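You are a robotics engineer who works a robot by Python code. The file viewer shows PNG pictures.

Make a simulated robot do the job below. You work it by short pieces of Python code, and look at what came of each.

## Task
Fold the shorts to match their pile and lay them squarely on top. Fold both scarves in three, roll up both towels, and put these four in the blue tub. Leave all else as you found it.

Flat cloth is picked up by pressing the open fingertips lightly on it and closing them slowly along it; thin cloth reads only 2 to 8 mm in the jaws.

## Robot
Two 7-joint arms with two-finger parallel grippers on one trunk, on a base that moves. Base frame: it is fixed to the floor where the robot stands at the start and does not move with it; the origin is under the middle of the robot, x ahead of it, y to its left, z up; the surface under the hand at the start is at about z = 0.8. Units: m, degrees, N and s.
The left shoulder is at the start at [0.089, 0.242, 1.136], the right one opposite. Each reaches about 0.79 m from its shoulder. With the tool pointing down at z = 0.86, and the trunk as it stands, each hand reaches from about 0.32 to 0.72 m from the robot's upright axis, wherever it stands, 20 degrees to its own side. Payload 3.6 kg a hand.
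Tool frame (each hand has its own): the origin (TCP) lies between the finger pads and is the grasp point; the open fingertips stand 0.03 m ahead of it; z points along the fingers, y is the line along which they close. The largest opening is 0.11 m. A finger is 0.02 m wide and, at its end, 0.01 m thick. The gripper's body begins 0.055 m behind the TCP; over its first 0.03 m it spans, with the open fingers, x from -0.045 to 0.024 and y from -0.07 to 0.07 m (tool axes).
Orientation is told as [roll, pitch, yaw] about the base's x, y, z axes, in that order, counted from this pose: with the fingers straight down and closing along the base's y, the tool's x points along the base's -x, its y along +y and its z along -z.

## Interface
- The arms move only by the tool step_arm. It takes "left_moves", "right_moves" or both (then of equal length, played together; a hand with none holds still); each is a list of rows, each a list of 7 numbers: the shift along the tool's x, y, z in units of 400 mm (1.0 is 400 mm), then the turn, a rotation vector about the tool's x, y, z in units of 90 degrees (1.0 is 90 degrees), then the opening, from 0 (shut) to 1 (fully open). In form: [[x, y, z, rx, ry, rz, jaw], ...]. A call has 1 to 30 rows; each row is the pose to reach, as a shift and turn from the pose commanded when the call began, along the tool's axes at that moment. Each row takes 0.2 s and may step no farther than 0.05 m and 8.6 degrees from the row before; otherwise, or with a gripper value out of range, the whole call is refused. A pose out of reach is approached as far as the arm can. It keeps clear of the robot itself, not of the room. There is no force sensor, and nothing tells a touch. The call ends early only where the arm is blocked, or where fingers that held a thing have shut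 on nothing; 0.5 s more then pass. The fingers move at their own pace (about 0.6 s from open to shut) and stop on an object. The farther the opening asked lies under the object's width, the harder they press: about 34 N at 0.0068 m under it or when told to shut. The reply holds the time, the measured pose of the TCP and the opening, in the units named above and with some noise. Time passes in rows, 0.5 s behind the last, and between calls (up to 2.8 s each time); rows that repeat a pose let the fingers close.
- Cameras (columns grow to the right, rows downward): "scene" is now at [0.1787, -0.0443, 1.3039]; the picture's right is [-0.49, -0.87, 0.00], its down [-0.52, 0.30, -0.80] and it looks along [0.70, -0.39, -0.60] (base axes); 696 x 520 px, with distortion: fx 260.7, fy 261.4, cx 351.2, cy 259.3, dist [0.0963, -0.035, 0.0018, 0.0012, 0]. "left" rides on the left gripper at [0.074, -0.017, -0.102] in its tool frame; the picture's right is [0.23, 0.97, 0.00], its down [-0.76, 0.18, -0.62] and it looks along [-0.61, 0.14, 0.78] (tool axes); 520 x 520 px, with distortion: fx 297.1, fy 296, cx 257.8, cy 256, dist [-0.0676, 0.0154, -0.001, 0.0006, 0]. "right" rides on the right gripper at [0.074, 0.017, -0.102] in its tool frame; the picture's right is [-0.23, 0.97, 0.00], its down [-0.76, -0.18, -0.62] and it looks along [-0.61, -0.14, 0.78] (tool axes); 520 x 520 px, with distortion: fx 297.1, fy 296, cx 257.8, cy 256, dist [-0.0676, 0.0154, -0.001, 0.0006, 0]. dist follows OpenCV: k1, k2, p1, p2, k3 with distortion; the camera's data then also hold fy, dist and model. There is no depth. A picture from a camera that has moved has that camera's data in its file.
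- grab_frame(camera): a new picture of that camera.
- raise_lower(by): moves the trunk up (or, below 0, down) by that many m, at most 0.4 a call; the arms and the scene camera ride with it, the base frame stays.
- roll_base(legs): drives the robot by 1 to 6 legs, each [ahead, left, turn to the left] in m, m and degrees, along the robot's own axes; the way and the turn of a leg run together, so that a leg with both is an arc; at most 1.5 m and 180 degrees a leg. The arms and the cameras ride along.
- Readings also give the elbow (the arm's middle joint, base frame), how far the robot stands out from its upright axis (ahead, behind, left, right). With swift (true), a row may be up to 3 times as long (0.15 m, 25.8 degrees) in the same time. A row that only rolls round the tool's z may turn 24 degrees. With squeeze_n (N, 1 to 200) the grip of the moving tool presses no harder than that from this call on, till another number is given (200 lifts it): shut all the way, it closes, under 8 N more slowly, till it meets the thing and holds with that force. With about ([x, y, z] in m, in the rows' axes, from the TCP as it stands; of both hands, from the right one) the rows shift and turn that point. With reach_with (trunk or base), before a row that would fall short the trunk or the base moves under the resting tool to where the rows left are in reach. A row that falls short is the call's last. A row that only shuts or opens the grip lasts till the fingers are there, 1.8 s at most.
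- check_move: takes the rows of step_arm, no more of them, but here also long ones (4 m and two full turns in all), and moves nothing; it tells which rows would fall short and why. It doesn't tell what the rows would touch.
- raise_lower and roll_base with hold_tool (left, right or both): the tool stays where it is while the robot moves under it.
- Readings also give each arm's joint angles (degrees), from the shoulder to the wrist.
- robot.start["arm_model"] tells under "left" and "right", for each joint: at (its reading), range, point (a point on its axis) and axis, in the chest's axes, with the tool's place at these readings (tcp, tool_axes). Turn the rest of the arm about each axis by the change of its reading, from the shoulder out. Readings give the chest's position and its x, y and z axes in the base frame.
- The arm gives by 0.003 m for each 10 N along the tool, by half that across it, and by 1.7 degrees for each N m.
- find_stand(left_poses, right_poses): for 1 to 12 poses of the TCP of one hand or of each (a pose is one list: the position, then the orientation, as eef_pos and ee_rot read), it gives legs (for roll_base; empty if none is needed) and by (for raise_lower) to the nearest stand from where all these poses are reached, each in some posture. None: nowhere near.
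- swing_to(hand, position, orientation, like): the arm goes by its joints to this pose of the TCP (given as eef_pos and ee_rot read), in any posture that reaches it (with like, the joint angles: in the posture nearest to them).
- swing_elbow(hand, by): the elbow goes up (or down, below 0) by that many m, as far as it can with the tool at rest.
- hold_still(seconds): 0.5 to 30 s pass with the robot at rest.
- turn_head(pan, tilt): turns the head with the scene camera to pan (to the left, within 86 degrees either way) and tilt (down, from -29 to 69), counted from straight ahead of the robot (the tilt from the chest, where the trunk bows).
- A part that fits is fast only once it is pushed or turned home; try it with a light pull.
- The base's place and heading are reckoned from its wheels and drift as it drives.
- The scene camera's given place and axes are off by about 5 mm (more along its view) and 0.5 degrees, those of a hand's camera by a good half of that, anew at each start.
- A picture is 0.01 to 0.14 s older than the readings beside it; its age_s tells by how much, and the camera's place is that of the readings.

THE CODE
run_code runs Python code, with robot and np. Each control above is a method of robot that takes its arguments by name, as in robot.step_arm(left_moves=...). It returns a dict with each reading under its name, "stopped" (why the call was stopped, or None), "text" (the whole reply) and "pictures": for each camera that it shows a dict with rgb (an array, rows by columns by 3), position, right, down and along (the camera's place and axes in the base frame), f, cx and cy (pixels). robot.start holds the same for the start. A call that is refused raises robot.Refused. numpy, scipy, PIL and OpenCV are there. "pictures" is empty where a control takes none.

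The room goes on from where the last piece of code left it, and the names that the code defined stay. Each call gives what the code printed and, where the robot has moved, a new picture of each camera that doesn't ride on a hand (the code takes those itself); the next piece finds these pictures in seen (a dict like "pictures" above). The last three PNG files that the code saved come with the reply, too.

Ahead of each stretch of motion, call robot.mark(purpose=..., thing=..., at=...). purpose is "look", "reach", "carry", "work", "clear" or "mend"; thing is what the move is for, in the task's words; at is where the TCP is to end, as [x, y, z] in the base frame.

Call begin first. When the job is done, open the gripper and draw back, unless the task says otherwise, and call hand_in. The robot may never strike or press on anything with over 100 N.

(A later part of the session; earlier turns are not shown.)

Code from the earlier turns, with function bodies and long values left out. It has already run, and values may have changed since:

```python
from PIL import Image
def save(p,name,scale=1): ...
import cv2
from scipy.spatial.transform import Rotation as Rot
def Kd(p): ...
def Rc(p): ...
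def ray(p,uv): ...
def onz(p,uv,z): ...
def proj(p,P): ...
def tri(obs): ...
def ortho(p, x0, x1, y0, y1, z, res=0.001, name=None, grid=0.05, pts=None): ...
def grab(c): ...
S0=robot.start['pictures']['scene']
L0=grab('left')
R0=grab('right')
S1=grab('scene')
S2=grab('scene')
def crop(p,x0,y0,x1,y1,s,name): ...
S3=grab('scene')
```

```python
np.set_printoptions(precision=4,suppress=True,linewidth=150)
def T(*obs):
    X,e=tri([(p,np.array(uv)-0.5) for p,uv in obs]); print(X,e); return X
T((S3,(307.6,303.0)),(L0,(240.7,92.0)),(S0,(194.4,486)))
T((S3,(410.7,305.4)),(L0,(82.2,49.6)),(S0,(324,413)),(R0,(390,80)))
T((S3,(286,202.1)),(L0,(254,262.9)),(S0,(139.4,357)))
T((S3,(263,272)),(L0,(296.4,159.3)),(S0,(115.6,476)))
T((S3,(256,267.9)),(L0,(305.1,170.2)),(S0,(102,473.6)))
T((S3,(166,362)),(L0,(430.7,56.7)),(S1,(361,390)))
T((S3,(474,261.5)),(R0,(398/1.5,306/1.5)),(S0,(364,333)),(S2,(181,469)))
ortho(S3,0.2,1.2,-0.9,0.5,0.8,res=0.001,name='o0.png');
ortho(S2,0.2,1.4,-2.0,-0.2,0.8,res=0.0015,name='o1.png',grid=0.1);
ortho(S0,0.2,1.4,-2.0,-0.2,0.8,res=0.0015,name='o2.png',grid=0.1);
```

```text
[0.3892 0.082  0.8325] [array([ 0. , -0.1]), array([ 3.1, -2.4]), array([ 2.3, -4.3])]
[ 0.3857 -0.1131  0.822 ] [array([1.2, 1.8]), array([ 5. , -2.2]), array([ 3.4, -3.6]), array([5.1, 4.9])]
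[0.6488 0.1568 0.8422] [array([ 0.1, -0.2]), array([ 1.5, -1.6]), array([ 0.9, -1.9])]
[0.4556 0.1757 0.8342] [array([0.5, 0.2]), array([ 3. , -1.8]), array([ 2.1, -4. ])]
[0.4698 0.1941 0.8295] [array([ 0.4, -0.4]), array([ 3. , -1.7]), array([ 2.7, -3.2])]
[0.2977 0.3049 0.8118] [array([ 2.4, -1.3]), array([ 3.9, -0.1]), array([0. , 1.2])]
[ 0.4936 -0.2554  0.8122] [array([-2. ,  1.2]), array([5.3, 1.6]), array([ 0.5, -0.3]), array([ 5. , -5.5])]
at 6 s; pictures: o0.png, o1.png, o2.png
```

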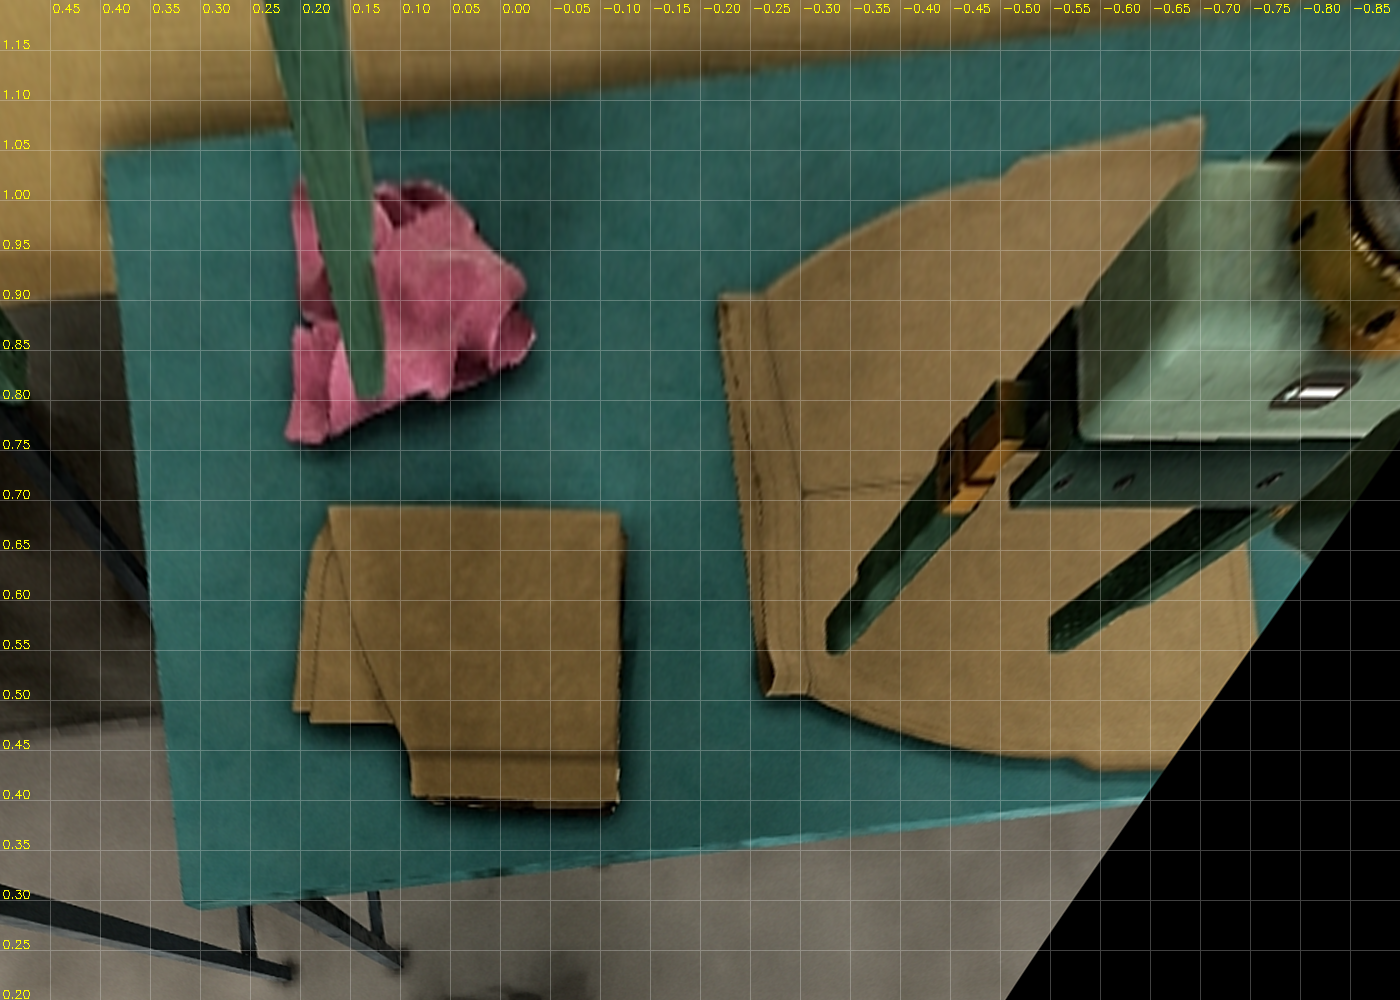

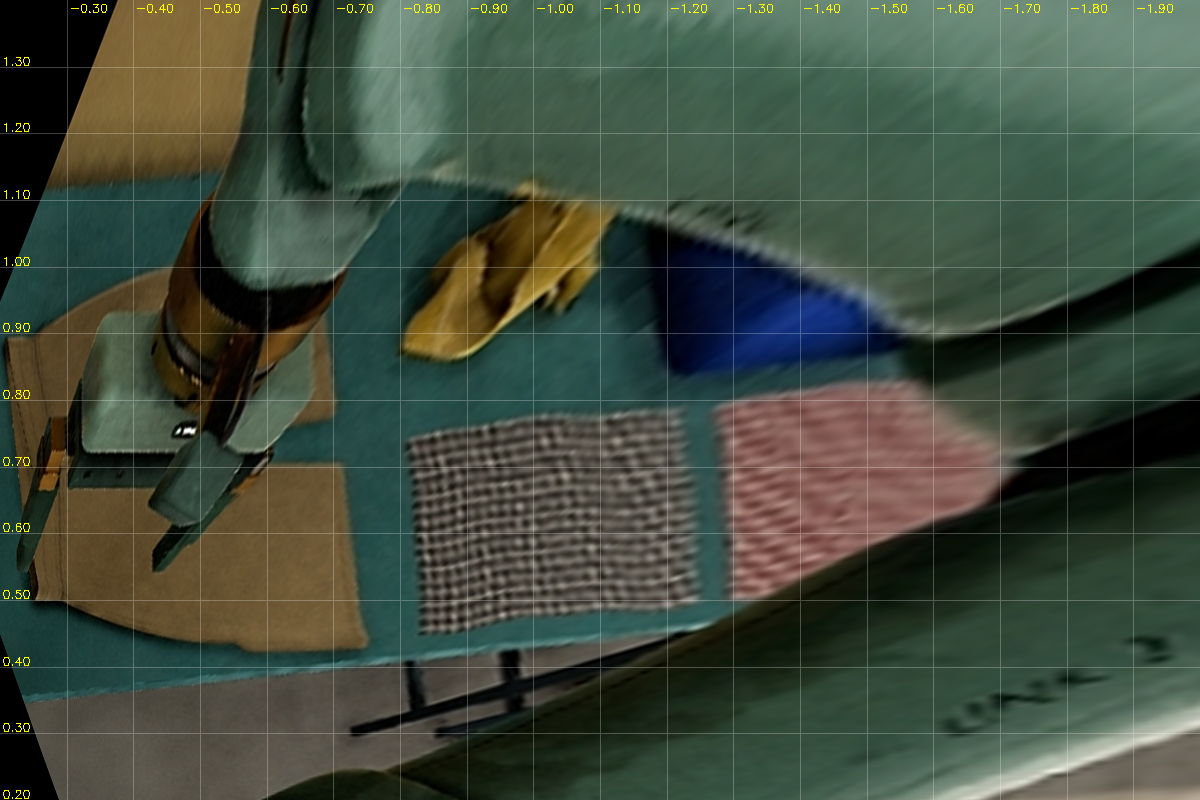

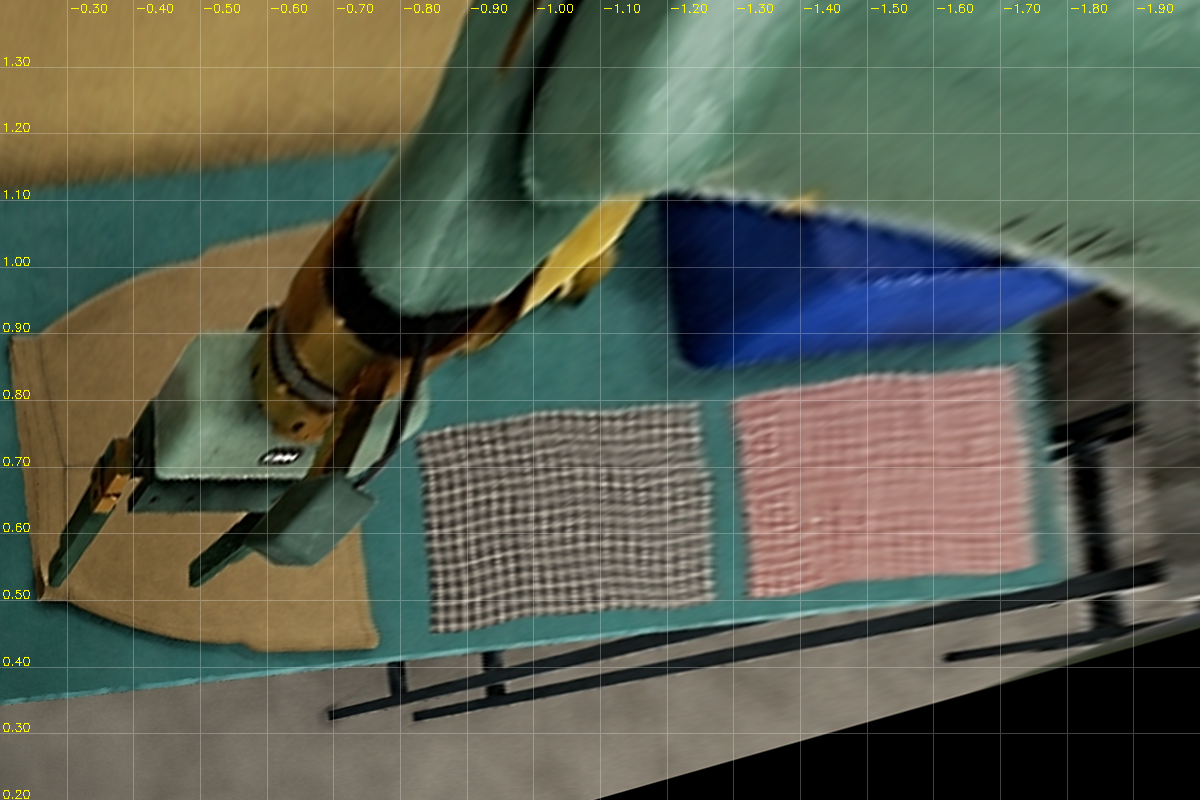

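```python
R0m=np.diag([-1.,1,-1])
def RM(rpy): return Rot.from_euler('xyz',rpy,degrees=True).as_matrix()@R0m
def RPY(R): return Rot.from_matrix(R@R0m).as_euler('xyz',degrees=True)
print(RM([0,-30,0])[:,2])
for tilt in [0,-15,-30,-45]:
    lp=[[0.87,-0.24,0.83,0,tilt,6],[0.70,-0.26,1.0,0,-20,6],[0.51,-0.28,0.85,0,-30,6]]
    rp=[[1.04,-0.68,0.83,0,tilt,6],[0.75,-0.71,1.1,0,-20,6],[0.45,-0.74,0.85,0,-30,6]]
    try:
        r=robot.find_stand(left_poses=lp,right_poses=rp); print(tilt,r['text'] if 'text' in r else r)
        r=robot.find_stand(left_poses=lp[:1],right_poses=rp[:1]); print(tilt,r['text'] if 'text' in r else r)
    except Exception as e: print(e)
for z in [0.2,0.3,0.4,0.5]: print(z,onz(S3,[(354,444),(354,452),(354,475)],z))
```

```text
[ 0.5    0.    -0.866]
0 legs: None
by: None
0 legs: None
by: None
-15 legs: None
by: None
-15 legs: None
by: None
-30 legs: None
by: None
-30 legs: None
by: None
-45 legs: None
by: None
-45 legs: [[0.225, -0.45, 0.0], [0.0, 0.0, 15.0]]
by: 0.0
0.2 [[ 0.1905 -0.0087  0.2   ]
 [ 0.1703 -0.0086  0.2   ]
 [ 0.1156 -0.0081  0.2   ]]
0.3 [[ 0.189  -0.0079  0.3   ]
 [ 0.1707 -0.0078  0.3   ]
 [ 0.1211 -0.0074  0.3   ]]
0.4 [[ 0.1876 -0.0071  0.4   ]
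 [ 0.1712 -0.007   0.4   ]
 [ 0.1266 -0.0066  0.4   ]]
0.5 [[ 0.1861 -0.0063  0.5   ]
 [ 0.1716 -0.0062  0.5   ]
 [ 0.1321 -0.0059  0.5   ]]
at 6 s; pictures: scene
```

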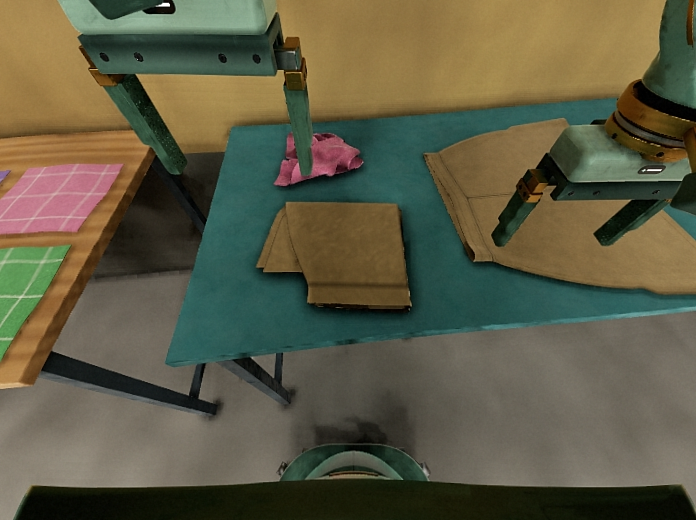

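```python
from scipy.optimize import least_squares
AM=robot.start['arm_model']
def fk(hand,q,full=False):
    m=AM[hand]; R=np.eye(3); t=np.zeros(3); pts=[]
    for i in range(7):
        a=np.array(m['axis'][i]); a/=np.linalg.norm(a); p=np.array(m['point'][i])
        pts.append(R@p+t)
        Ri=Rot.from_rotvec(a*np.radians(q[i]-m['at'][i])).as_matrix()
        t=R@(p-Ri@p)+t; R=R@Ri
    P=R@np.array(m['tcp'])+t; Rt=R@np.array(m['tool_axes']).T
    return (P,Rt,pts) if full else (P,Rt)
def chest(r): return np.array(r['chest position']),np.array(r['chest axes']).T
cp,cR=chest(robot.start)
for h in ['left','right']:
    P,Rt,pts=fk(h,AM[h]['at'],True); print(cR@P+cp,RPY(cR@Rt)); print(np.array([cR@p+cp for p in pts]))
def ik(hand,P,R,q0,cp,cR):
    Pc=cR.T@(np.array(P)-cp); Rc_=cR.T@R
    rg=np.array(AM[hand]['range']); q0=np.clip(q0,rg[:,0]+1.01,rg[:,1]-1.01)
    def f(q):
        p,r=fk(hand,q); return np.r_[p-Pc,0.3*Rot.from_matrix(r@Rc_.T).as_rotvec(),2e-5*(q-q0)]
    s=least_squares(f,q0,bounds=(rg[:,0]+1,rg[:,1]-1),x_scale=50)
    return s.x,np.linalg.norm(s.fun[:6])
for tilt in [0,-20,-30,-40]:
  for x in np.arange(0.85,1.12,0.03):
    r=robot.find_stand(right_poses=[[x,-0.68,0.83,0,tilt,6]])
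    print(tilt,round(x,2),r.get('legs'),r.get('by'))
```

```text
[0.3958 0.1044 1.1451] [-0.2839 -0.1807  0.0892]
[[0.0895 0.1736 1.1357]
 [0.0895 0.2416 1.1358]
 [0.151  0.2907 1.1863]
 [0.309  0.3806 1.3108]
 [0.3522 0.2963 1.3302]
 [0.3952 0.1053 1.335 ]
 [0.3954 0.105  1.28  ]]
[ 0.3904 -0.2442  1.0367] [-0.4439  0.2634  0.2737]
[[ 0.0894 -0.1738  1.1357]
 [ 0.0894 -0.2418  1.1357]
 [ 0.129  -0.3215  1.1649]
 [ 0.2465 -0.4932  1.2375]
 [ 0.31   -0.4204  1.2408]
 [ 0.3913 -0.2427  1.2267]
 [ 0.391  -0.2432  1.1717]]
0 0.85 [[0.225, -0.375, 0.0], [0.0, 0.0, 30.0]] 0.0
0 0.88 [[0.225, -0.45, 0.0], [0.0, 0.0, 30.0]] 0.0
0 0.91 [[0.3, -0.45, 0.0], [0.0, 0.0, 30.0]] 0.1
0 0.94 [[0.3, -0.45, 0.0], [0.0, 0.0, 60.0]] 0.1
0 0.97 [[0.3, -0.6, 0.0], [0.0, 0.0, 60.0]] 0.1
0 1.0 [[0.3, -0.6, 0.0], [0.0, 0.0, 60.0]] 0.1
0 1.03 [[0.3, -0.525, 0.0], [0.0, 0.0, 60.0]] 0.1
0 1.06 [[0.3, -0.525, 0.0], [0.0, 0.0, 60.0]] 0.1
0 1.09 None None
0 1.12 None None
-20 0.85 [[0.225, -0.3, 0.0], [0.0, 0.0, 15.0]] 0.0
-20 0.88 [[0.225, -0.375, 0.0], [0.0, 0.0, 15.0]] 0.0
-20 0.91 [[0.225, -0.375, 0.0], [0.0, 0.0, 30.0]] 0.0
-20 0.94 [[0.225, -0.45, 0.0], [0.0, 0.0, 30.0]] 0.0
-20 0.97 [[0.3, -0.45, 0.0], [0.0, 0.0, 30.0]] 0.1
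-20 1.0 [[0.225, -0.525, 0.0], [0.0, 0.0, 60.0]] 0.0
-20 1.03 [[0.3, -0.6, 0.0], [0.0, 0.0, 60.0]] 0.1
-20 1.06 [[0.3, -0.825, 0.0], [0.0, 0.0, 60.0]] 0.0
-20 1.09 [[0.3, -0.825, 0.0], [0.0, 0.0, 60.0]] 0.0
-20 1.12 [[0.3, -0.825, 0.0], [0.0, 0.0, 60.0]] 0.0
-30 0.85 [[0.225, -0.3, 0.0]] 0.0
-30 0.88 [[0.225, -0.3, 0.0], [0.0, 0.0, 15.0]] 0.0
-30 0.91 [[0.225, -0.375, 0.0], [0.0, 0.0, 15.0]] 0.0
-30 0.94 [[0.225, -0.375, 0.0], [0.0, 0.0, 30.0]] 0.0
-30 0.97 [[0.225, -0.45, 0.0], [0.0, 0.0, 30.0]] 0.0
-30 1.0 [[0.225, -0.45, 0.0], [0.0, 0.0, 30.0]] 0.0
-30 1.03 [[0.225, -0.6, 0.0], [0.0, 0.0, 60.0]] 0.0
-30 1.06 [[0.3, -0.6, 0.0], [0.0, 0.0, 60.0]] 0.1
-30 1.09 [[0.3, -0.825, 0.0], [0.0, 0.0, 60.0]] 0.0
-30 1.12 [[0.3, -0.825, 0.0], [0.0, 0.0, 60.0]] 0.0
-40 0.85 [[0.225, -0.3, 0.0]] 0.0
-40 0.88 [[0.225, -0.375, 0.0]] 0.0
-40 0.91 [[0.225, -0.3, 0.0], [0.0, 0.0, 15.0]] 0.0
-40 0.94 [[0.225, -0.375, 0.0], [0.0, 0.0, 15.0]] 0.0
-40 0.97 [[0.225, -0.375, 0.0], [0.0, 0.0, 30.0]] 0.0
-40 1.0 [[0.225, -0.45, 0.0], [0.0, 0.0, 30.0]] 0.0
-40 1.03 [[0.225, -0.525, 0.0], [0.0, 0.0, 60.0]] 0.0
-40 1.06 [[0.225, -0.6, 0.0], [0.0, 0.0, 60.0]] 0.0
-40 1.09 [[0.3, -0.825, 0.0], [0.0, 0.0, 60.0]] 0.0
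-40 1.12 [[0.3, -0.825, 0.0], [0.0, 0.0, 60.0]] 0.0
at 6 s; pictures: scene
```

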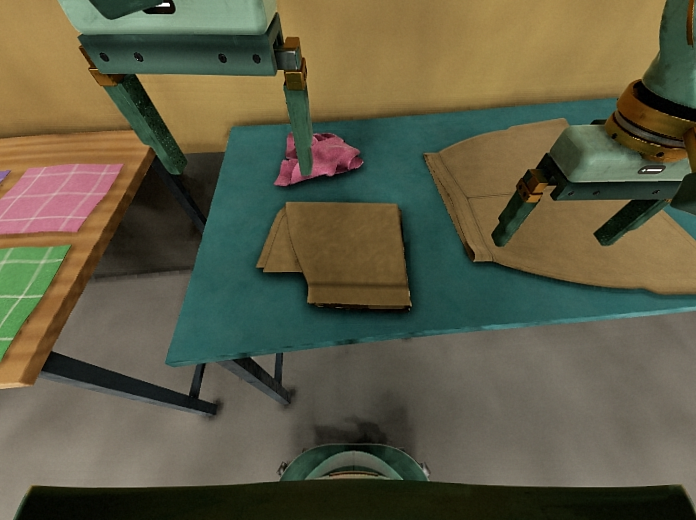

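```python
import time
ST={'r':robot.start}
def upd(r):
    ST['r']=r; return r
def base(): return np.array(ST['r']['robot x, y, heading'],float)
def leg_to(x,y,h,frm=None):
    b=base() if frm is None else np.array(frm,float)
    th=np.radians(h-b[2]); a=np.radians(b[2])
    d=np.array([[np.cos(a),np.sin(a)],[-np.sin(a),np.cos(a)]])@(np.array([x,y])-b[:2])
    if abs(th)>1e-4:
        V=np.array([[np.sin(th),-(1-np.cos(th))],[1-np.cos(th),np.sin(th)]])/th
        d=np.linalg.solve(V,d)
    return [float(d[0]),float(d[1]),float(h-b[2])]
def brief(r):
    print('t',r['clock'],'stopped',r['stopped'],'base',r['robot x, y, heading'],'chest',r['chest position'])
    for h in ['left','right']:
        print(' ',h,r[h+'_eef_pos'],r[h+'_ee_rot'],'w',r[h+'_width'],'q',r[h+'_joint angles'])
robot.mark(purpose='reach',thing='the shorts',at=[0.69,-0.56,1.036])
lg=leg_to(0.235,-0.47,21); print(lg)
r=upd(robot.roll_base(legs=[lg])); print(r['text'])
r=upd(robot.turn_head(pan=-15,tilt=50))
S4=grab('scene'); L4=grab('left'); R4=grab('right')
save(S4,'s.png',2); save(L4,'l.png',1.5); save(R4,'r.png',1.5)
```

```text
[0.1465890703746477, -0.505425074587155, 21.1]
clock: 9.7
left_eef_pos: [0.568, -0.2215, 1.1444]
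left_ee_rot: [-0.3, -0.1, 20.5]
left_width: 0.11
left_joint angles: [140.5, 31.6, -97.4, 110.7, 161.9, -111.1, 113.4]
left_elbow: [0.389, 0.007, 1.311]
right_eef_pos: [0.6845, -0.5503, 1.036]
right_ee_rot: [-0.4, 0.3, 20.7]
right_width: 0.11
right_joint angles: [137.6, 58.3, -112.8, 128.2, 142.9, -104.5, 98.0]
right_elbow: [0.6362, -0.8341, 1.237]
trunk travel left (down, up): [-0.252, 0.511]
robot x, y, heading: [0.2359, -0.4573, 20.2]
stands out: [0.46, 0.3, 0.44, 0.56]
chest position: [0.2989, -0.4336, 1.139]
chest axes: [[0.9192, 0.3426, -0.1942], [-0.3492, 0.9371, 0.0004], [0.1822, 0.0674, 0.981]]
head pan, tilt: [0.0, 55.0]
at 11 s; pictures: scene, s.png, l.png, r.png
```

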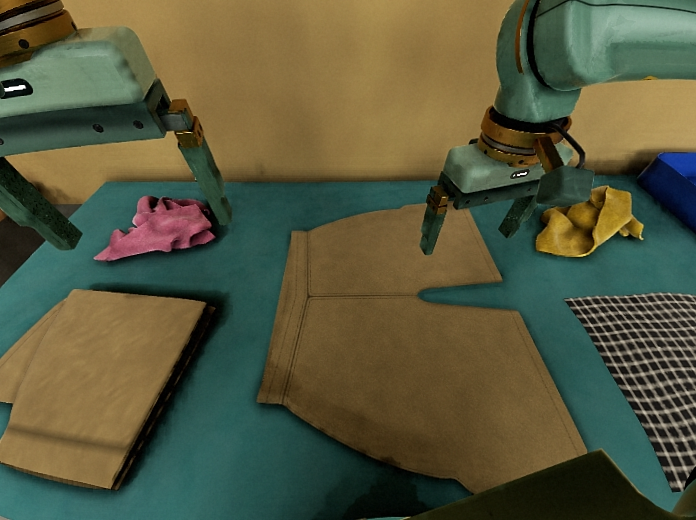

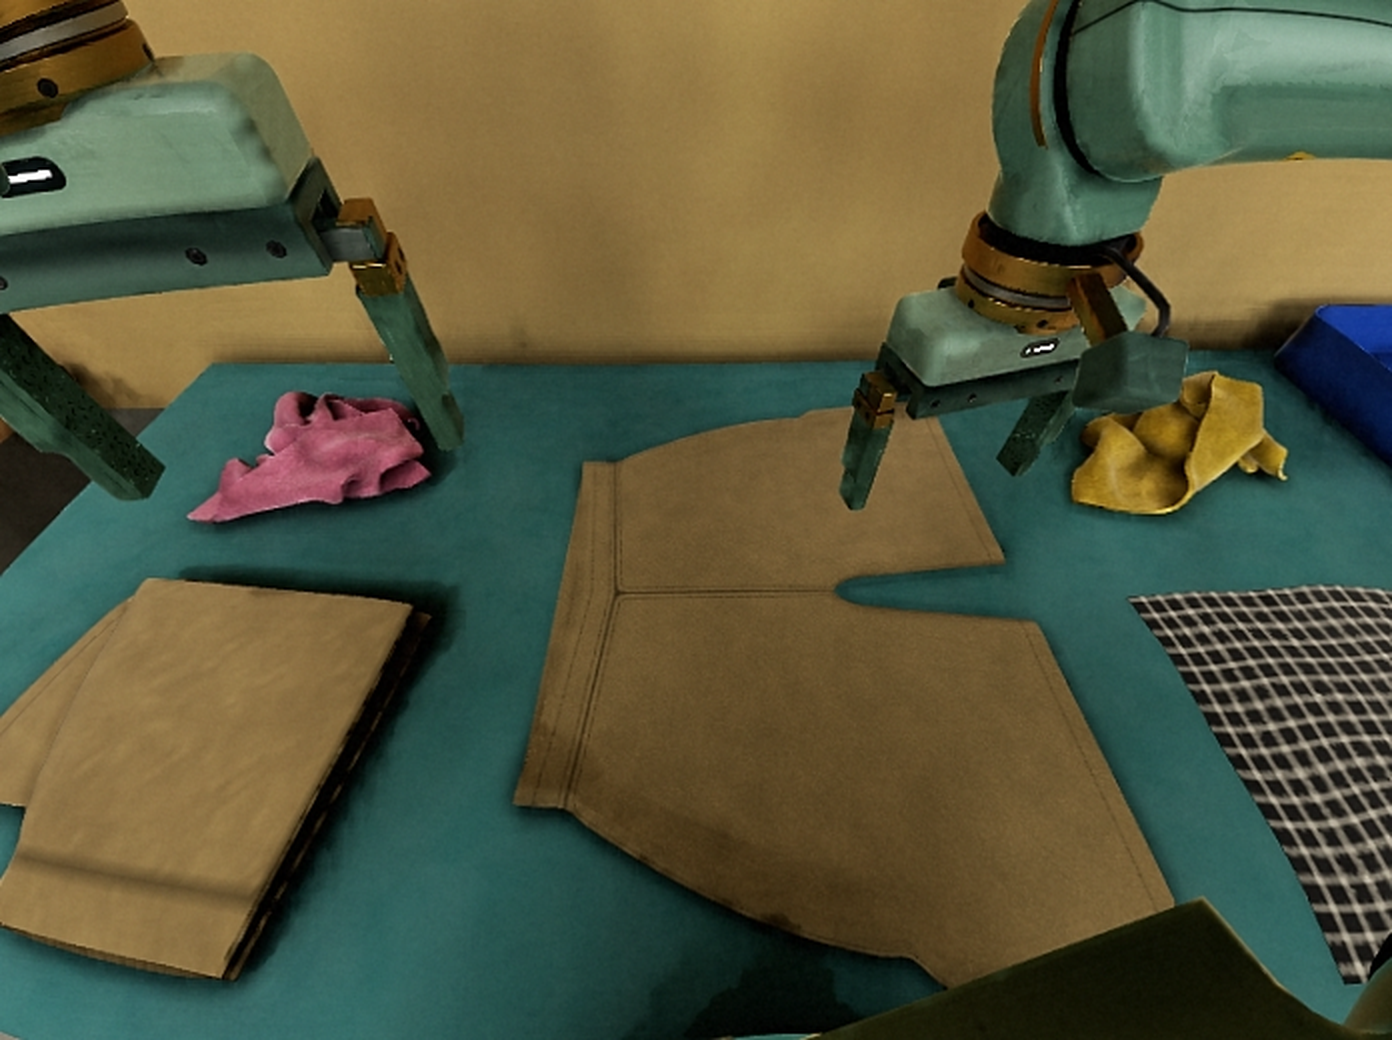

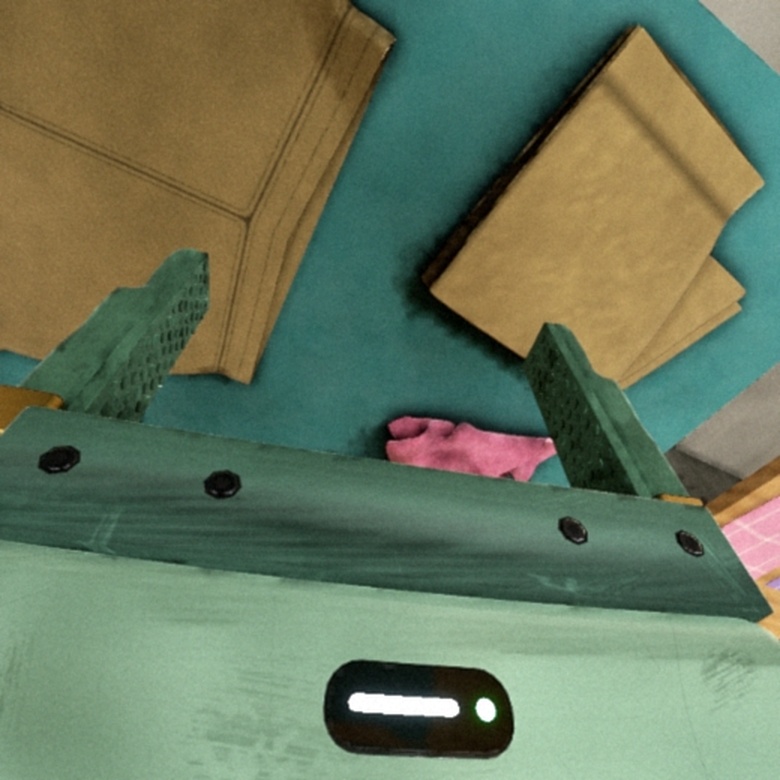

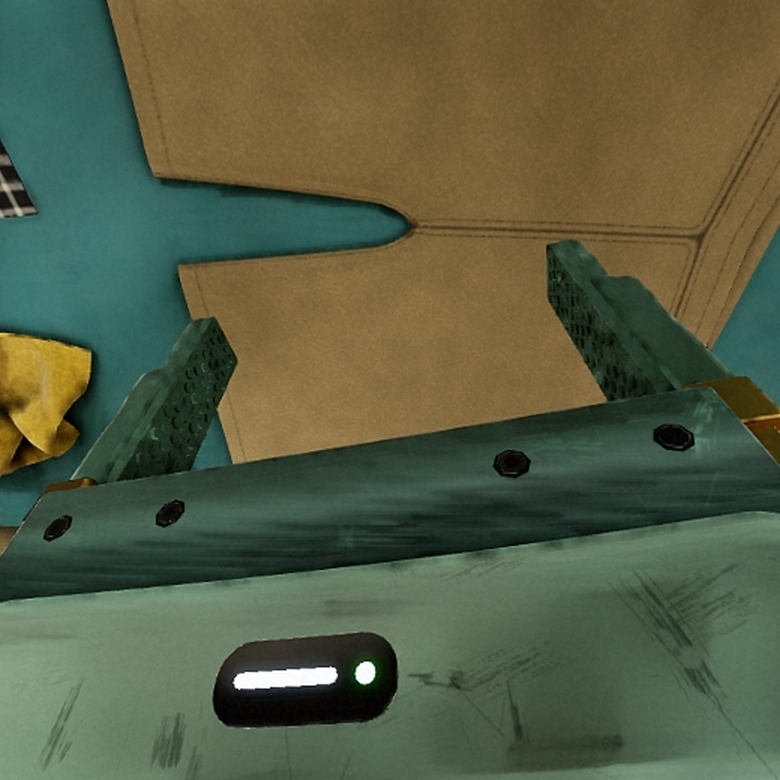

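```python
views={'S0':(S0,'s',0),'S1':(S1,'s',0),'S2':(S2,'s',0),'S3':(S3,'s',0),'L0':(L0,'l',0),'R0':(R0,'r',0),'S4':(S4,'s',1),'L4':(L4,'l',1),'R4':(R4,'r',1)}
def a2(u,v): return (u/2-.5,v/2-.5)
def a15(u,v): return (u/1.5-.5,v/1.5-.5)
def a1(u,v): return (u-.5,v-.5)
F={
'A':{'S4':a2(514,803),'L4':a15(396,40),'S3':a2(947,523),'S0':a2(728,667),'S2':a2(362,938),'R0':a15(398,306)},
'B':{'S4':a2(583,462),'L4':a15(250,384),'S3':a2(847,307),'S0':a2(581,505),'S2':a2(38,835)},
'C':{'S4':a2(618,594),'L4':a15(247,220),'R4':a15(703,236),'S3':a2(937,397),'S0':a2(682,555)},
'D':{'S4':a2(834,592),'R4':a15(413,226)},
'E':{'S4':a2(1005,562),'R4':a15(178,266),'S2':a2(478,597)},
'F':{'S4':a2(1037,623),'R4':a15(153,177),'S2':a2(518,601)},
'G':{'S4':a2(1128,598),'R4':a15(37,213),'S0':a2(917,453),'S2':a2(537,570)},
'H':{'S3':a1(307.6,303.0),'L0':a1(240.7,92.0),'S0':a1(194.4,486),'L4':a15(764,183)},
'I':{'S3':a1(410.7,305.4),'L0':a1(82.2,49.6),'S0':a1(324,413),'R0':a1(390,80),'L4':a15(638,26),'S4':a2(222,977)},
'J':{'S3':a1(286,202.1),'L0':a1(254,262.9),'S0':a1(139.4,357),'S4':a2(146,579),'L4':a15(622,389),'S1':a2(1122,727)},
'K':{'S4':a2(412,604),'L4':a15(430,290),'S3':a1(397.3,204),'S0':a1(279.6,307.6)},
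'L':{'S3':a1(263,272),'L0':a1(296.4,159.3),'S0':a1(115.6,476),'L4':a15(745,291),'S1':a2(966,811)},
'L2':{'S3':a1(256,267.9),'L0':a1(305.1,170.2),'S0':a1(102,473.6),'L4':a15(742,308),'S1':a2(958,789)},
'M':{'S3':a1(166,362),'L0':a1(430.7,56.7),'S1':a1(361,390)},
'N':{'S4':a2(212,364),'S3':a2(464,254),'S0':a2(89,581)},
}
def corr(p,m,od=None):
    q=dict(p); R=Rc(p); pos=np.array(p['position'])+R.T@m[:3]
    R=Rot.from_rotvec(m[3:]).as_matrix()@R
    if od is not None:
        Rz=Rot.from_euler('z',od[2]).as_matrix(); c=np.array([0.236,-0.457,0])
        pos=Rz@(pos-c)+c+np.r_[od[:2],0]; R=R@Rz.T
    q['position']=pos;q['right'],q['down'],q['along']=R; return q
names=list(F)
X0=np.array([tri([(views[v][0],np.array(uv)) for v,uv in F[n].items()])[0] for n in names])
def resid(x):
    M={'s':x[0:6],'l':x[6:12],'r':x[12:18]}; od=x[18:21]; X=x[21:].reshape(-1,3)
    V={k:corr(p,M[c],od if s else None) for k,(p,c,s) in views.items()}
    e=[]
    for n,P in zip(names,X):
        for v,uv in F[n].items(): e+=list((proj(V[v],P)[0]-uv)/0.7)
    e+=list(x[0:3]/np.array([.004,.004,.007]))+list(x[3:6]/np.radians(.5))
    for o in (6,12): e+=list(x[o:o+3]/.004)+list(x[o+3:o+6]/np.radians(.5))
    e+=list(od/np.array([.01,.01,.02]))
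    iM,iN,iG=names.index('M'),names.index('N'),names.index('G')
    e+=[(X[iM,2]-X[iN,2])/.001,(X[iM,2]+0.002-X[iG,2])/.001]
    return np.array(e)
s=least_squares(resid,np.r_[np.zeros(21),X0.ravel()],loss='soft_l1',x_scale=0.01)
x=s.x; print(np.sqrt(np.mean(s.fun**2)))
for o in (0,6,12): print(x[o:o+3],np.degrees(x[o+3:o+6]))
print(x[18:20],np.degrees(x[20]))
cov=np.linalg.inv(s.jac.T@s.jac); sd=np.sqrt(np.diag(cov))
for n,P,d in zip(names,x[21:].reshape(-1,3),sd[21:].reshape(-1,3)): print(n,P,d)
MNT={'scene':x[0:6].copy(),'left':x[6:12].copy(),'right':x[12:18].copy()}
def G(c): return corr(grab(c),MNT[c])
def draw_tool(p,hand,r=None,im=None,s=1):
    r=r or ST['r']; P=np.array(r[hand+'_eef_pos']); R=RM(r[hand+'_ee_rot']); w=r[hand+'_width']/2
    for sg in (-1,1):
        c=np.array([[-.01,sg*w,.03],[.01,sg*w,.03],[.01,sg*(w+.01),.03],[-.01,sg*(w+.01),.03]])@R.T+P
        uv=(proj(p,c)+.5)*s-.5
        cv2.polylines(im,[np.round(uv).astype(np.int32)],True,(255,0,0),1)
    return im
def big(p,s): return cv2.resize(np.asarray(p['rgb']).astype(np.uint8),None,fx=s,fy=s,interpolation=cv2.INTER_CUBIC)
p=corr(S4,MNT['scene']); im=big(p,2.5); draw_tool(p,'left',im=im,s=2.5); draw_tool(p,'right',im=im,s=2.5); Image.fromarray(im[200:800,:1500]).save('s.png')
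p=corr(L4,MNT['left']); im=big(p,2); draw_tool(p,'left',im=im,s=2)
p=corr(R4,MNT['right']); im2=big(p,2); draw_tool(p,'right',im=im2,s=2); Image.fromarray(np.vstack([im[250:650],im2[250:650]])).save('l.png')
```

```text
2.212465272922435
[-0.0003  0.0019  0.008 ] [-0.1911  0.3024 -0.1574]
[ 0.0002 -0.001   0.0047] [ 0.0888 -0.5928 -0.9657]
[ 0.0099  0.0051 -0.0017] [ 0.0441 -0.0053 -0.3556]
[ 0.001  -0.0016] 0.21491307688271385
A [ 0.4989 -0.2525  0.8096] [0.0046 0.0034 0.0061]
B [ 0.8833 -0.2097  0.8104] [0.0096 0.0038 0.0066]
C [ 0.695  -0.2931  0.8081] [0.0067 0.0042 0.0061]
D [ 0.7209 -0.5179  0.8073] [0.0074 0.0065 0.0079]
E [ 0.7788 -0.7017  0.8046] [0.0087 0.0093 0.0083]
F [ 0.7104 -0.7124  0.8018] [0.0074 0.0092 0.0077]
G [ 0.7471 -0.8089  0.8032] [0.0077 0.0105 0.0068]
H [0.394  0.0858 0.8253] [0.0035 0.0016 0.006 ]
I [ 0.3875 -0.1065  0.8233] [0.0033 0.0019 0.006 ]
J [0.6583 0.1616 0.8312] [0.0068 0.0026 0.0061]
K [ 0.6511 -0.1069  0.831 ] [0.0064 0.0027 0.0062]
L [0.4646 0.1822 0.8208] [0.0044 0.0025 0.0061]
L2 [0.4775 0.1996 0.8197] [0.0045 0.0027 0.0061]
M [0.301  0.3148 0.801 ] [0.0029 0.004  0.0067]
N [1.0471 0.3983 0.8009] [0.0119 0.0058 0.0067]
at 11 s; pictures: s.png, l.png
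```

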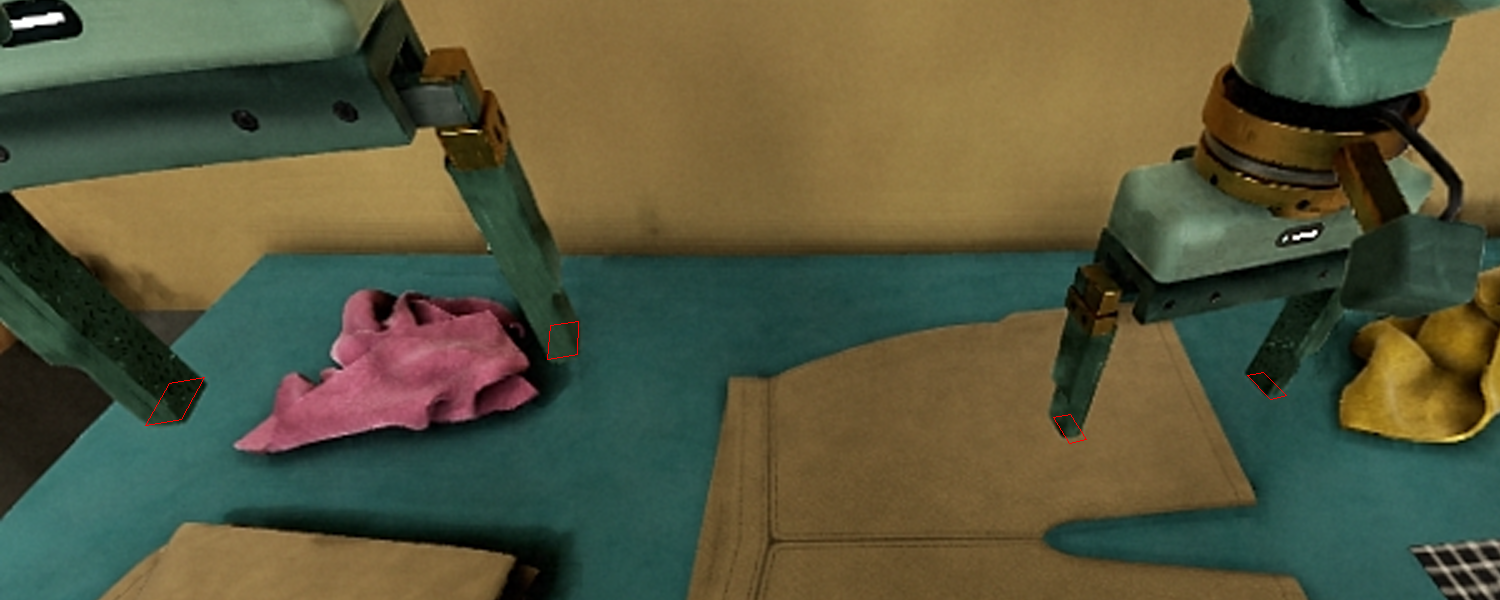

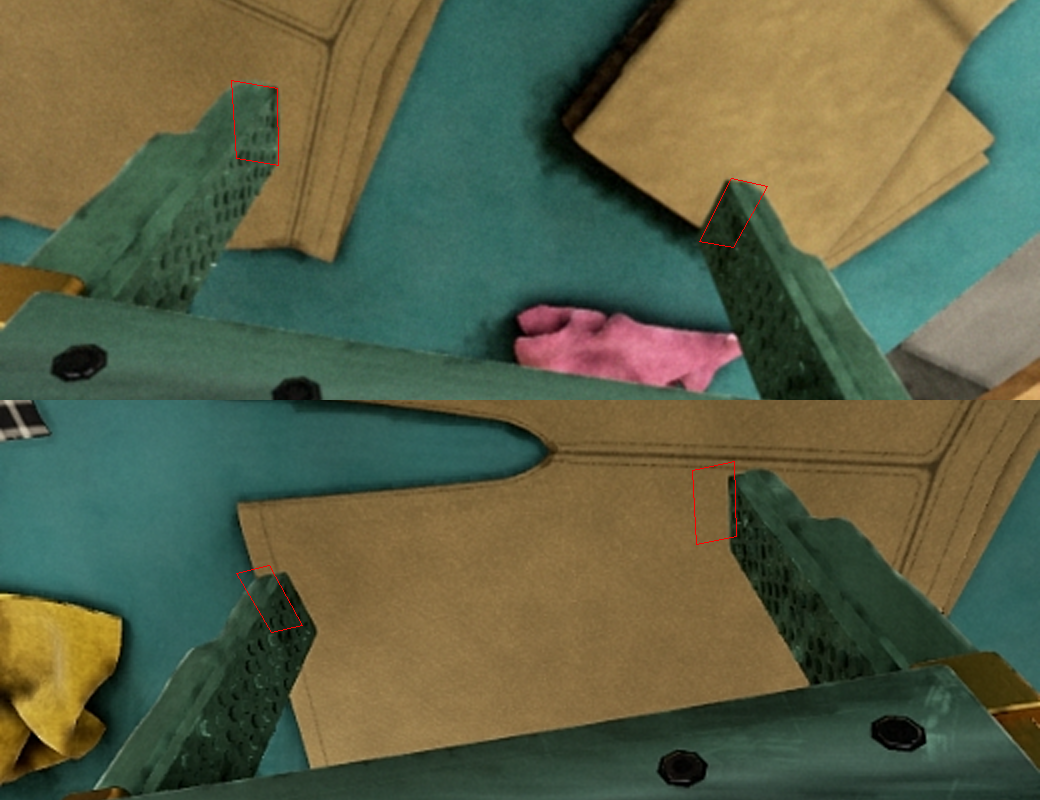

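```python
# hand cameras: fit the mount to the fingertips
def fit_hand(p,hand,r,obs):
    P=np.array(r[hand+'_eef_pos']); R=RM(r[hand+'_ee_rot'])
    pts=np.array([[.01,-.055,.03],[-.01,-.055,.03],[.01,.055,.03],[-.01,.055,.03]])@R.T+P
    f=lambda m: np.r_[((proj(corr(p,m),pts)-obs)/1.0).ravel(),m[:3]/.003,m[3:]/np.radians(.3)]
    s=least_squares(f,np.zeros(6),x_scale=.01); print(hand,s.x[:3],np.degrees(s.x[3:]),s.fun[:8]); return s.x
MNT_B=dict(MNT)
MNT['left']=fit_hand(L4,'left',ST['r'],np.array([a2(277,339),a2(279,418),a2(729,431),a2(703,487)]))
MNT['right']=fit_hand(R4,'right',ST['r'],np.array([a2(287,423),a2(316,483),a2(730,328),a2(731,395)]))
ZT=0.801
HS=('left','right')
CMD={}
def meas(h,r=None):
    r=r or ST['r']; return np.array(r[h+'_eef_pos'],float),RM(r[h+'_ee_rot'])
def sync(hs=HS):
    for h in hs:
        P,R=meas(h); CMD[h]=(P,R,CMD[h][2] if h in CMD else 1.0)
sync()
def slerp(Ra,Rb,t): return Ra@Rot.from_rotvec(t*Rot.from_matrix(Ra.T@Rb).as_rotvec()).as_matrix()
def ang(Ra,Rb): return np.degrees(np.linalg.norm(Rot.from_matrix(Ra.T@Rb).as_rotvec()))
class Path:
    def __init__(s): s.p={h:[] for h in HS}; s.used=set()
    def last(s,h): return s.p[h][-1] if s.p[h] else CMD[h]
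    def _fill(s,h,t):
        a=s.last(h)
        if t is None: return a
        s.used.add(h)
        P,R,j=(list(t)+[None,None])[:3]
        if R is not None and np.shape(R)==(3,): R=RM(R)
        return (a[0] if P is None else np.array(P,float),a[1] if R is None else R,a[2] if j is None else j)
    def to(s,l=None,r=None,n=None,v=0.04,w=7.5,lvia=None,rvia=None):
        tg={'left':s._fill('left',l),'right':s._fill('right',r)}; via={'left':lvia,'right':rvia}
        cur={}
        for h in HS:
            cp_=[s.last(h)[0]]+([np.array(q,float) for q in via[h]] if via[h] is not None else [])+[tg[h][0]]
            t=np.linspace(0,1,200)[:,None]; c=[np.tile(q,(200,1)) for q in cp_]
            while len(c)>1: c=[(1-t)*c[i]+t*c[i+1] for i in range(len(c)-1)]
            c=c[0]; d=np.r_[0,np.cumsum(np.linalg.norm(np.diff(c,axis=0),axis=1))]; cur[h]=(c,d)
        if n is None: n=max(1,*[int(np.ceil(max(cur[h][1][-1]/v,ang(s.last(h)[1],tg[h][1])/w))) for h in HS])
        for h in HS:
            a=s.last(h); b=tg[h]; c,d=cur[h]
            for i in range(1,n+1):
                t=i/n
                P=np.array([np.interp(t*d[-1],d,c[:,k]) for k in range(3)]) if d[-1]>1e-9 else b[0]
                s.p[h].append((P,slerp(a[1],b[1],t),a[2]+(b[2]-a[2])*t))
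        return s
    def __len__(s): return len(s.p['left'])
    def rows(s,h,i0=0,i1=None):
        P0,R0_,_=CMD[h]
        return [[*map(float,R0_.T@(P-P0)/0.4),*map(float,Rot.from_matrix(R0_.T@R).as_rotvec()/(np.pi/2)),float(np.clip(j,0,1))] for P,R,j in s.p[h][i0:i1]]
    def check(s):
        n=len(s); idx=np.unique(np.round(np.linspace(0,n-1,min(n,30))).astype(int))
        r=robot.check_move(**{h+'_moves':[s.rows(h)[i] for i in idx] for h in s.used}); print('rows',n,r['text'])
    def run(s,quiet=False,**kw):
        n=len(s); i=0
        while i<n:
            j=min(n,i+30)
            r=upd(robot.step_arm(**{h+'_moves':s.rows(h,i,j) for h in s.used},**kw))
            bad=r['stopped'] is not None
            for h in s.used: CMD[h]=s.p[h][j-1]
            err={h:meas(h)[0]-CMD[h][0] for h in HS}
            if bad or max(np.linalg.norm(err[h]) for h in s.used)>0.012:
                print('!!',r['text']); sync(s.used); return False
            i=j
        if not quiet:
            for h in HS:
                if h in s.used: print(h,r[h+'_eef_pos'],r[h+'_ee_rot'],'w',r[h+'_width'],'err mm',np.round(err[h]*1000,1),'q',np.round(r[h+'_joint angles']))
        return True
def roll(legs,**kw):
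    r=upd(robot.roll_base(legs=legs,**kw)); sync(); print('base',r['robot x, y, heading'],r['stopped']); return r
def head(pan,tilt): return upd(robot.turn_head(pan=pan,tilt=tilt))
def mark(p,t,at): robot.mark(purpose=p,thing=t,at=[float(v) for v in at])
def tcp_at(c,rpy):
    # TCP for which the lowest edge of the fingertips lies at point c
    R=RM(rpy) if np.shape(rpy)==(3,) else rpy
    sx=-np.sign(R[2,0]) if abs(R[2,0])>0.05 else 0
    return np.array(c,float)-R@np.array([0.01*sx,0,0.03])
S3c=corr(S3,MNT['scene']); S4c=corr(S4,MNT['scene']); S2c=corr(S2,MNT['scene'])
print('far hem',onz(S3c,[a2(1133,237)],0.805),'near hem',onz(S2c,[a2(671,620)],0.805))
ortho(S4c,0.35,1.2,-1.2,0.3,0.806,name='o0.png')
cp,cR=chest(ST['r'])
for t in [10,15,20,25,30,35]:
    for h,c in [('left',[0.86,-0.235,0.803]),('right',[1.04,-0.655,0.803])]:
        q,e=ik(h,tcp_at(c,[0,-t,6]),RM([0,-t,6]),np.array(ST['r'][h+'_joint angles']),cp,cR); print(t,h,np.round(q),round(e,4))
```

```text
left [ 0.0022 -0.0009  0.0041] [ 0.0831  0.0534 -0.6725] [ 0.5465 -0.1157  0.2845 -1.5078  1.0277 -0.7358 -1.9426  2.5352]
right [0.0029 0.0024 0.0039] [ 0.1024 -0.1285 -0.2505] [-0.6224 -0.9135  1.4894  0.0986 -0.38   -1.7694 -0.172   2.8466]
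far hem [[ 1.0587 -0.6845  0.805 ]] near hem [[ 0.4352 -0.7467  0.805 ]]
10 left [  92.  -19. -118.   11.  132.  -79.   38.] 0.0078
10 right [  92.   26. -109.   11.  133.  -77.   21.] 0.0163
15 left [  96.  -11. -116.   31.  121.  -70.   48.] 0.0001
15 right [  92.   26. -112.   13.  134.  -72.   19.] 0.001
20 left [  98.   -5. -116.   45.  110.  -63.   56.] 0.0
20 right [  96.   38. -113.   38.  120.  -60.   31.] 0.0
25 left [  99.   -1. -116.   54.   99.  -58.   65.] 0.0
25 right [  98.   43. -115.   49.  110.  -52.   37.] 0.0
30 left [  99.    1. -117.   61.   88.  -54.   74.] 0.0
30 right [  99.   46. -118.   57.  100.  -44.   45.] 0.0
35 left [  99.    4. -117.   67.   76.  -53.   83.] 0.0
35 right [ 100.   49. -120.   63.   88.  -38.   54.] 0.0
at 11 s; pictures: o0.png
```

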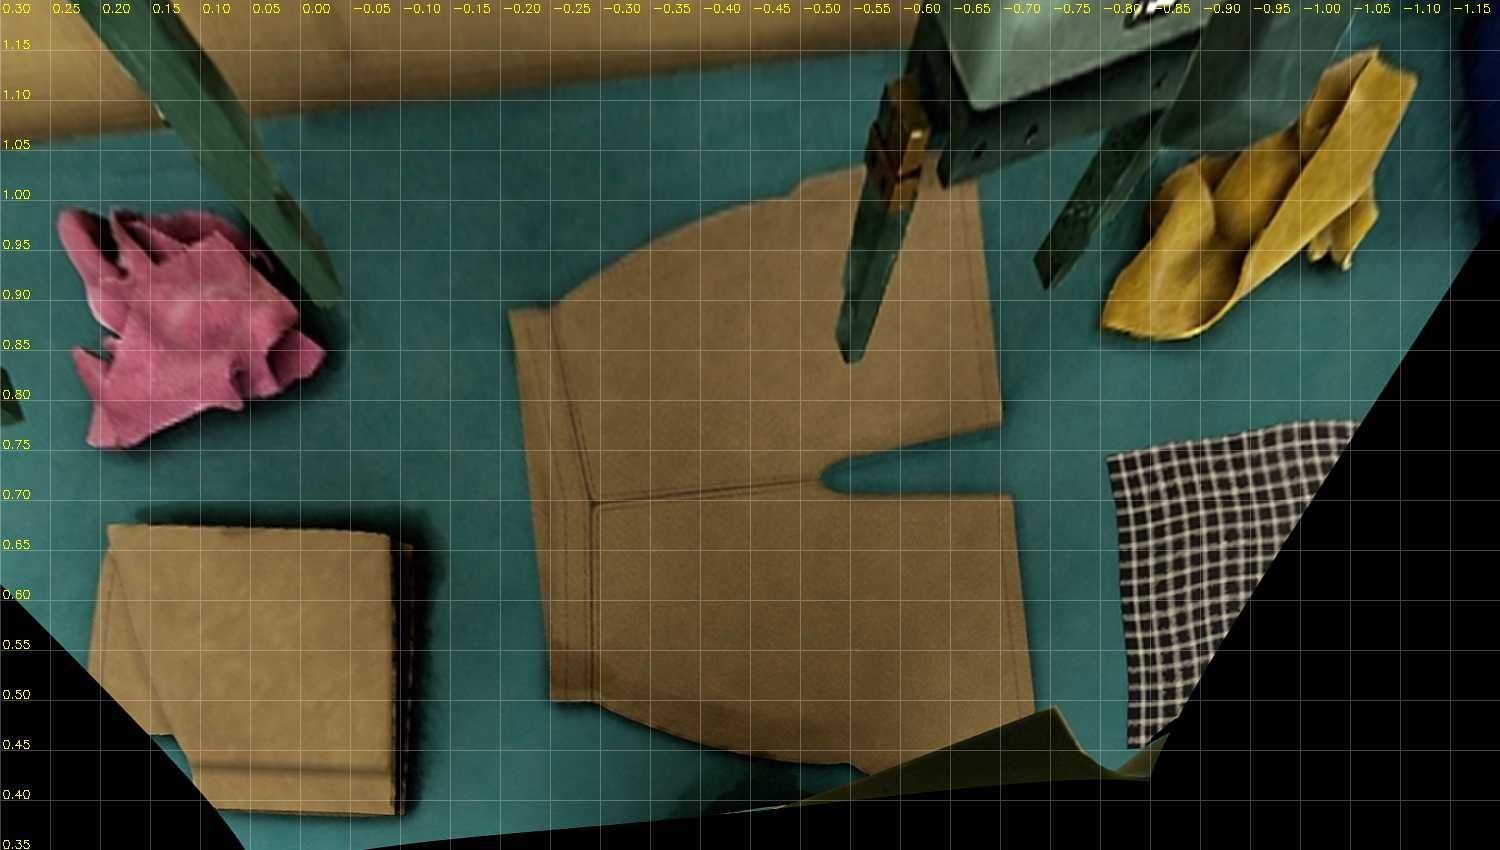

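```python
o=[0,-22,6.3]
PL=tcp_at([0.868,-0.232,0.84],o); PR=tcp_at([1.037,-0.655,0.84],o)
p=Path().to(l=(PL,o,0.5),r=(PR,o,0.5),lvia=[PL+[-0.08,0,0.12]],rvia=[PR+[-0.08,0,0.1]],v=0.045)
p.check()
mark('reach','the far corners of the shorts',PR)
p.run()
def shots(sl=1.5):
    global S,L,Rr
    S=G('scene');L=G('left');Rr=G('right')
    a=draw_tool(L,'left',im=big(L,sl),s=sl); b=draw_tool(Rr,'right',im=big(Rr,sl),s=sl)
    h=int(380*sl)
    Image.fromarray(np.hstack([a[:h],b[:h]])).save('h.png')
shots()
```

```text
rows 10 every row is in reach
left [0.8649, -0.2316, 0.8721] [0.2, -22.1, 6.2] w 0.055 err mm [-1.1  0.6  0.5] q [ 94.  -1. -95.  48.  94. -76.  61.]
right [1.034, -0.6559, 0.872] [0.1, -21.9, 6.1] w 0.055 err mm [-1.  -0.7  0.4] q [  98.   44. -104.   49.  108.  -65.   39.]
at 13 s; pictures: scene, h.png
```

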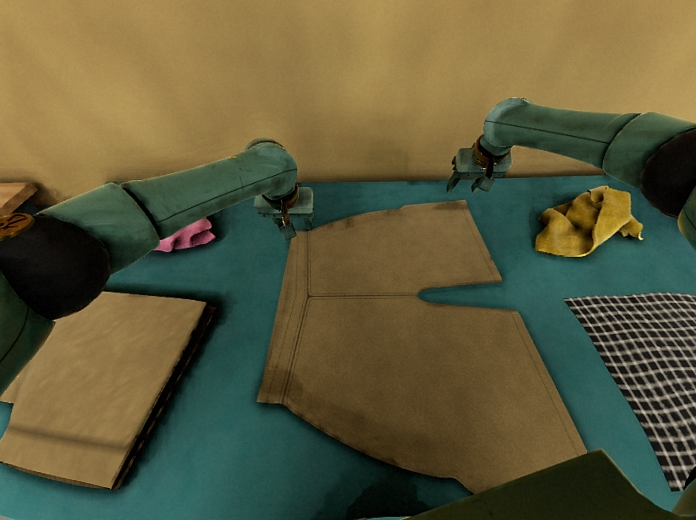

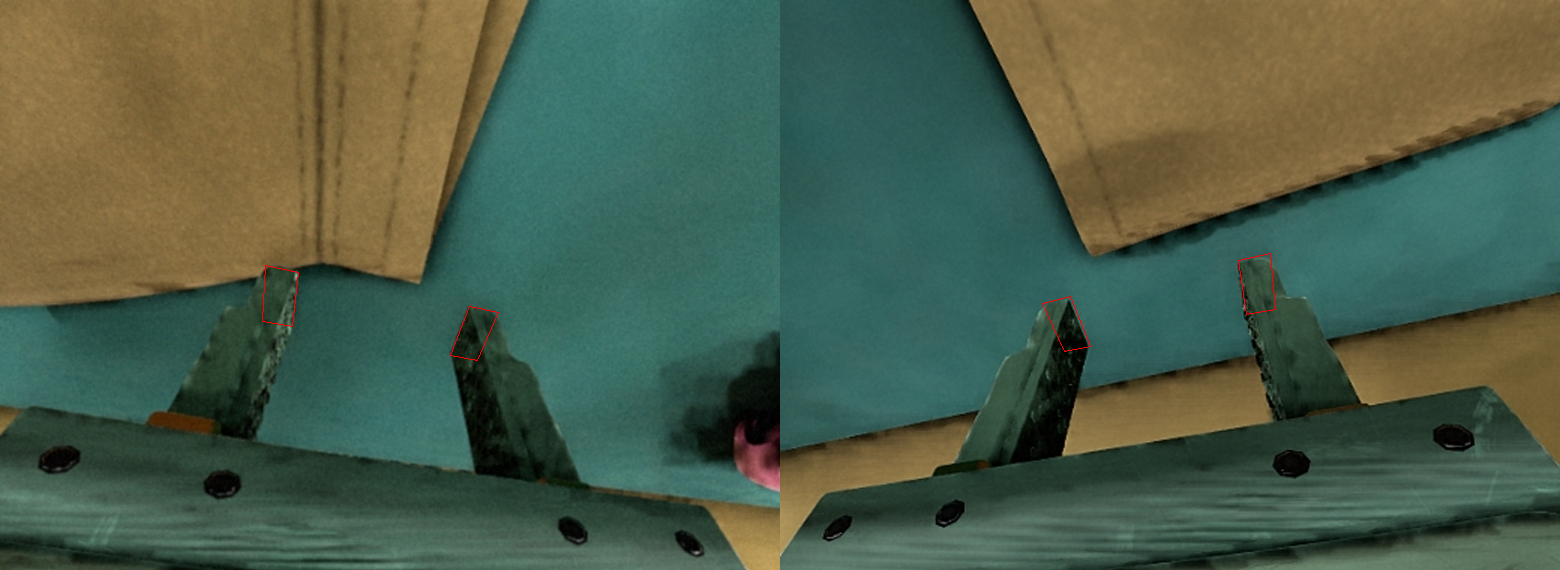

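```python
for z in (0.802,0.806,0.81):
    print(z,onz(L,[a15(419,283),a15(325,263),a15(500,60)],z).round(4).tolist(),onz(Rr,[a15(1095-780,256),a15(970-780,0),a15(1500-780,122)],z).round(4).tolist())
print(tri([(L,np.array(a15(419,283))),(corr(L4,MNT['left']),np.array(a15(250,384)))]))
print(tri([(Rr,np.array(a15(315,256))),(S,np.array(a1(466,200)))]))
print(onz(S,[a1(466,200)],0.806))
```

```text
0.802 [[0.8992, -0.2089, 0.802], [0.903, -0.2495, 0.802], [0.8107, -0.2208, 0.802]] [[1.0586, -0.6796, 0.802], [0.9692, -0.6895, 0.802], [1.0231, -0.5322, 0.802]]
0.806 [[0.8951, -0.2104, 0.806], [0.8988, -0.2497, 0.806], [0.8093, -0.2219, 0.806]] [[1.0549, -0.6787, 0.806], [0.9681, -0.6883, 0.806], [1.0205, -0.5356, 0.806]]
0.81 [[0.8911, -0.2118, 0.81], [0.8947, -0.2499, 0.81], [0.8079, -0.223, 0.81]] [[1.0512, -0.6778, 0.81], [0.967, -0.6871, 0.81], [1.0178, -0.539, 0.81]]
(array([ 0.8767, -0.2164,  0.823 ]), [array([ 1.1, -1.4]), array([-0.4,  0.3])])
(array([ 1.0563, -0.6774,  0.8062]), [array([2.8, 1.7]), array([0.5, 0.4])])
[[ 1.0586 -0.6764  0.806 ]]
at 13 s; pictures: none, as the robot has not moved
```

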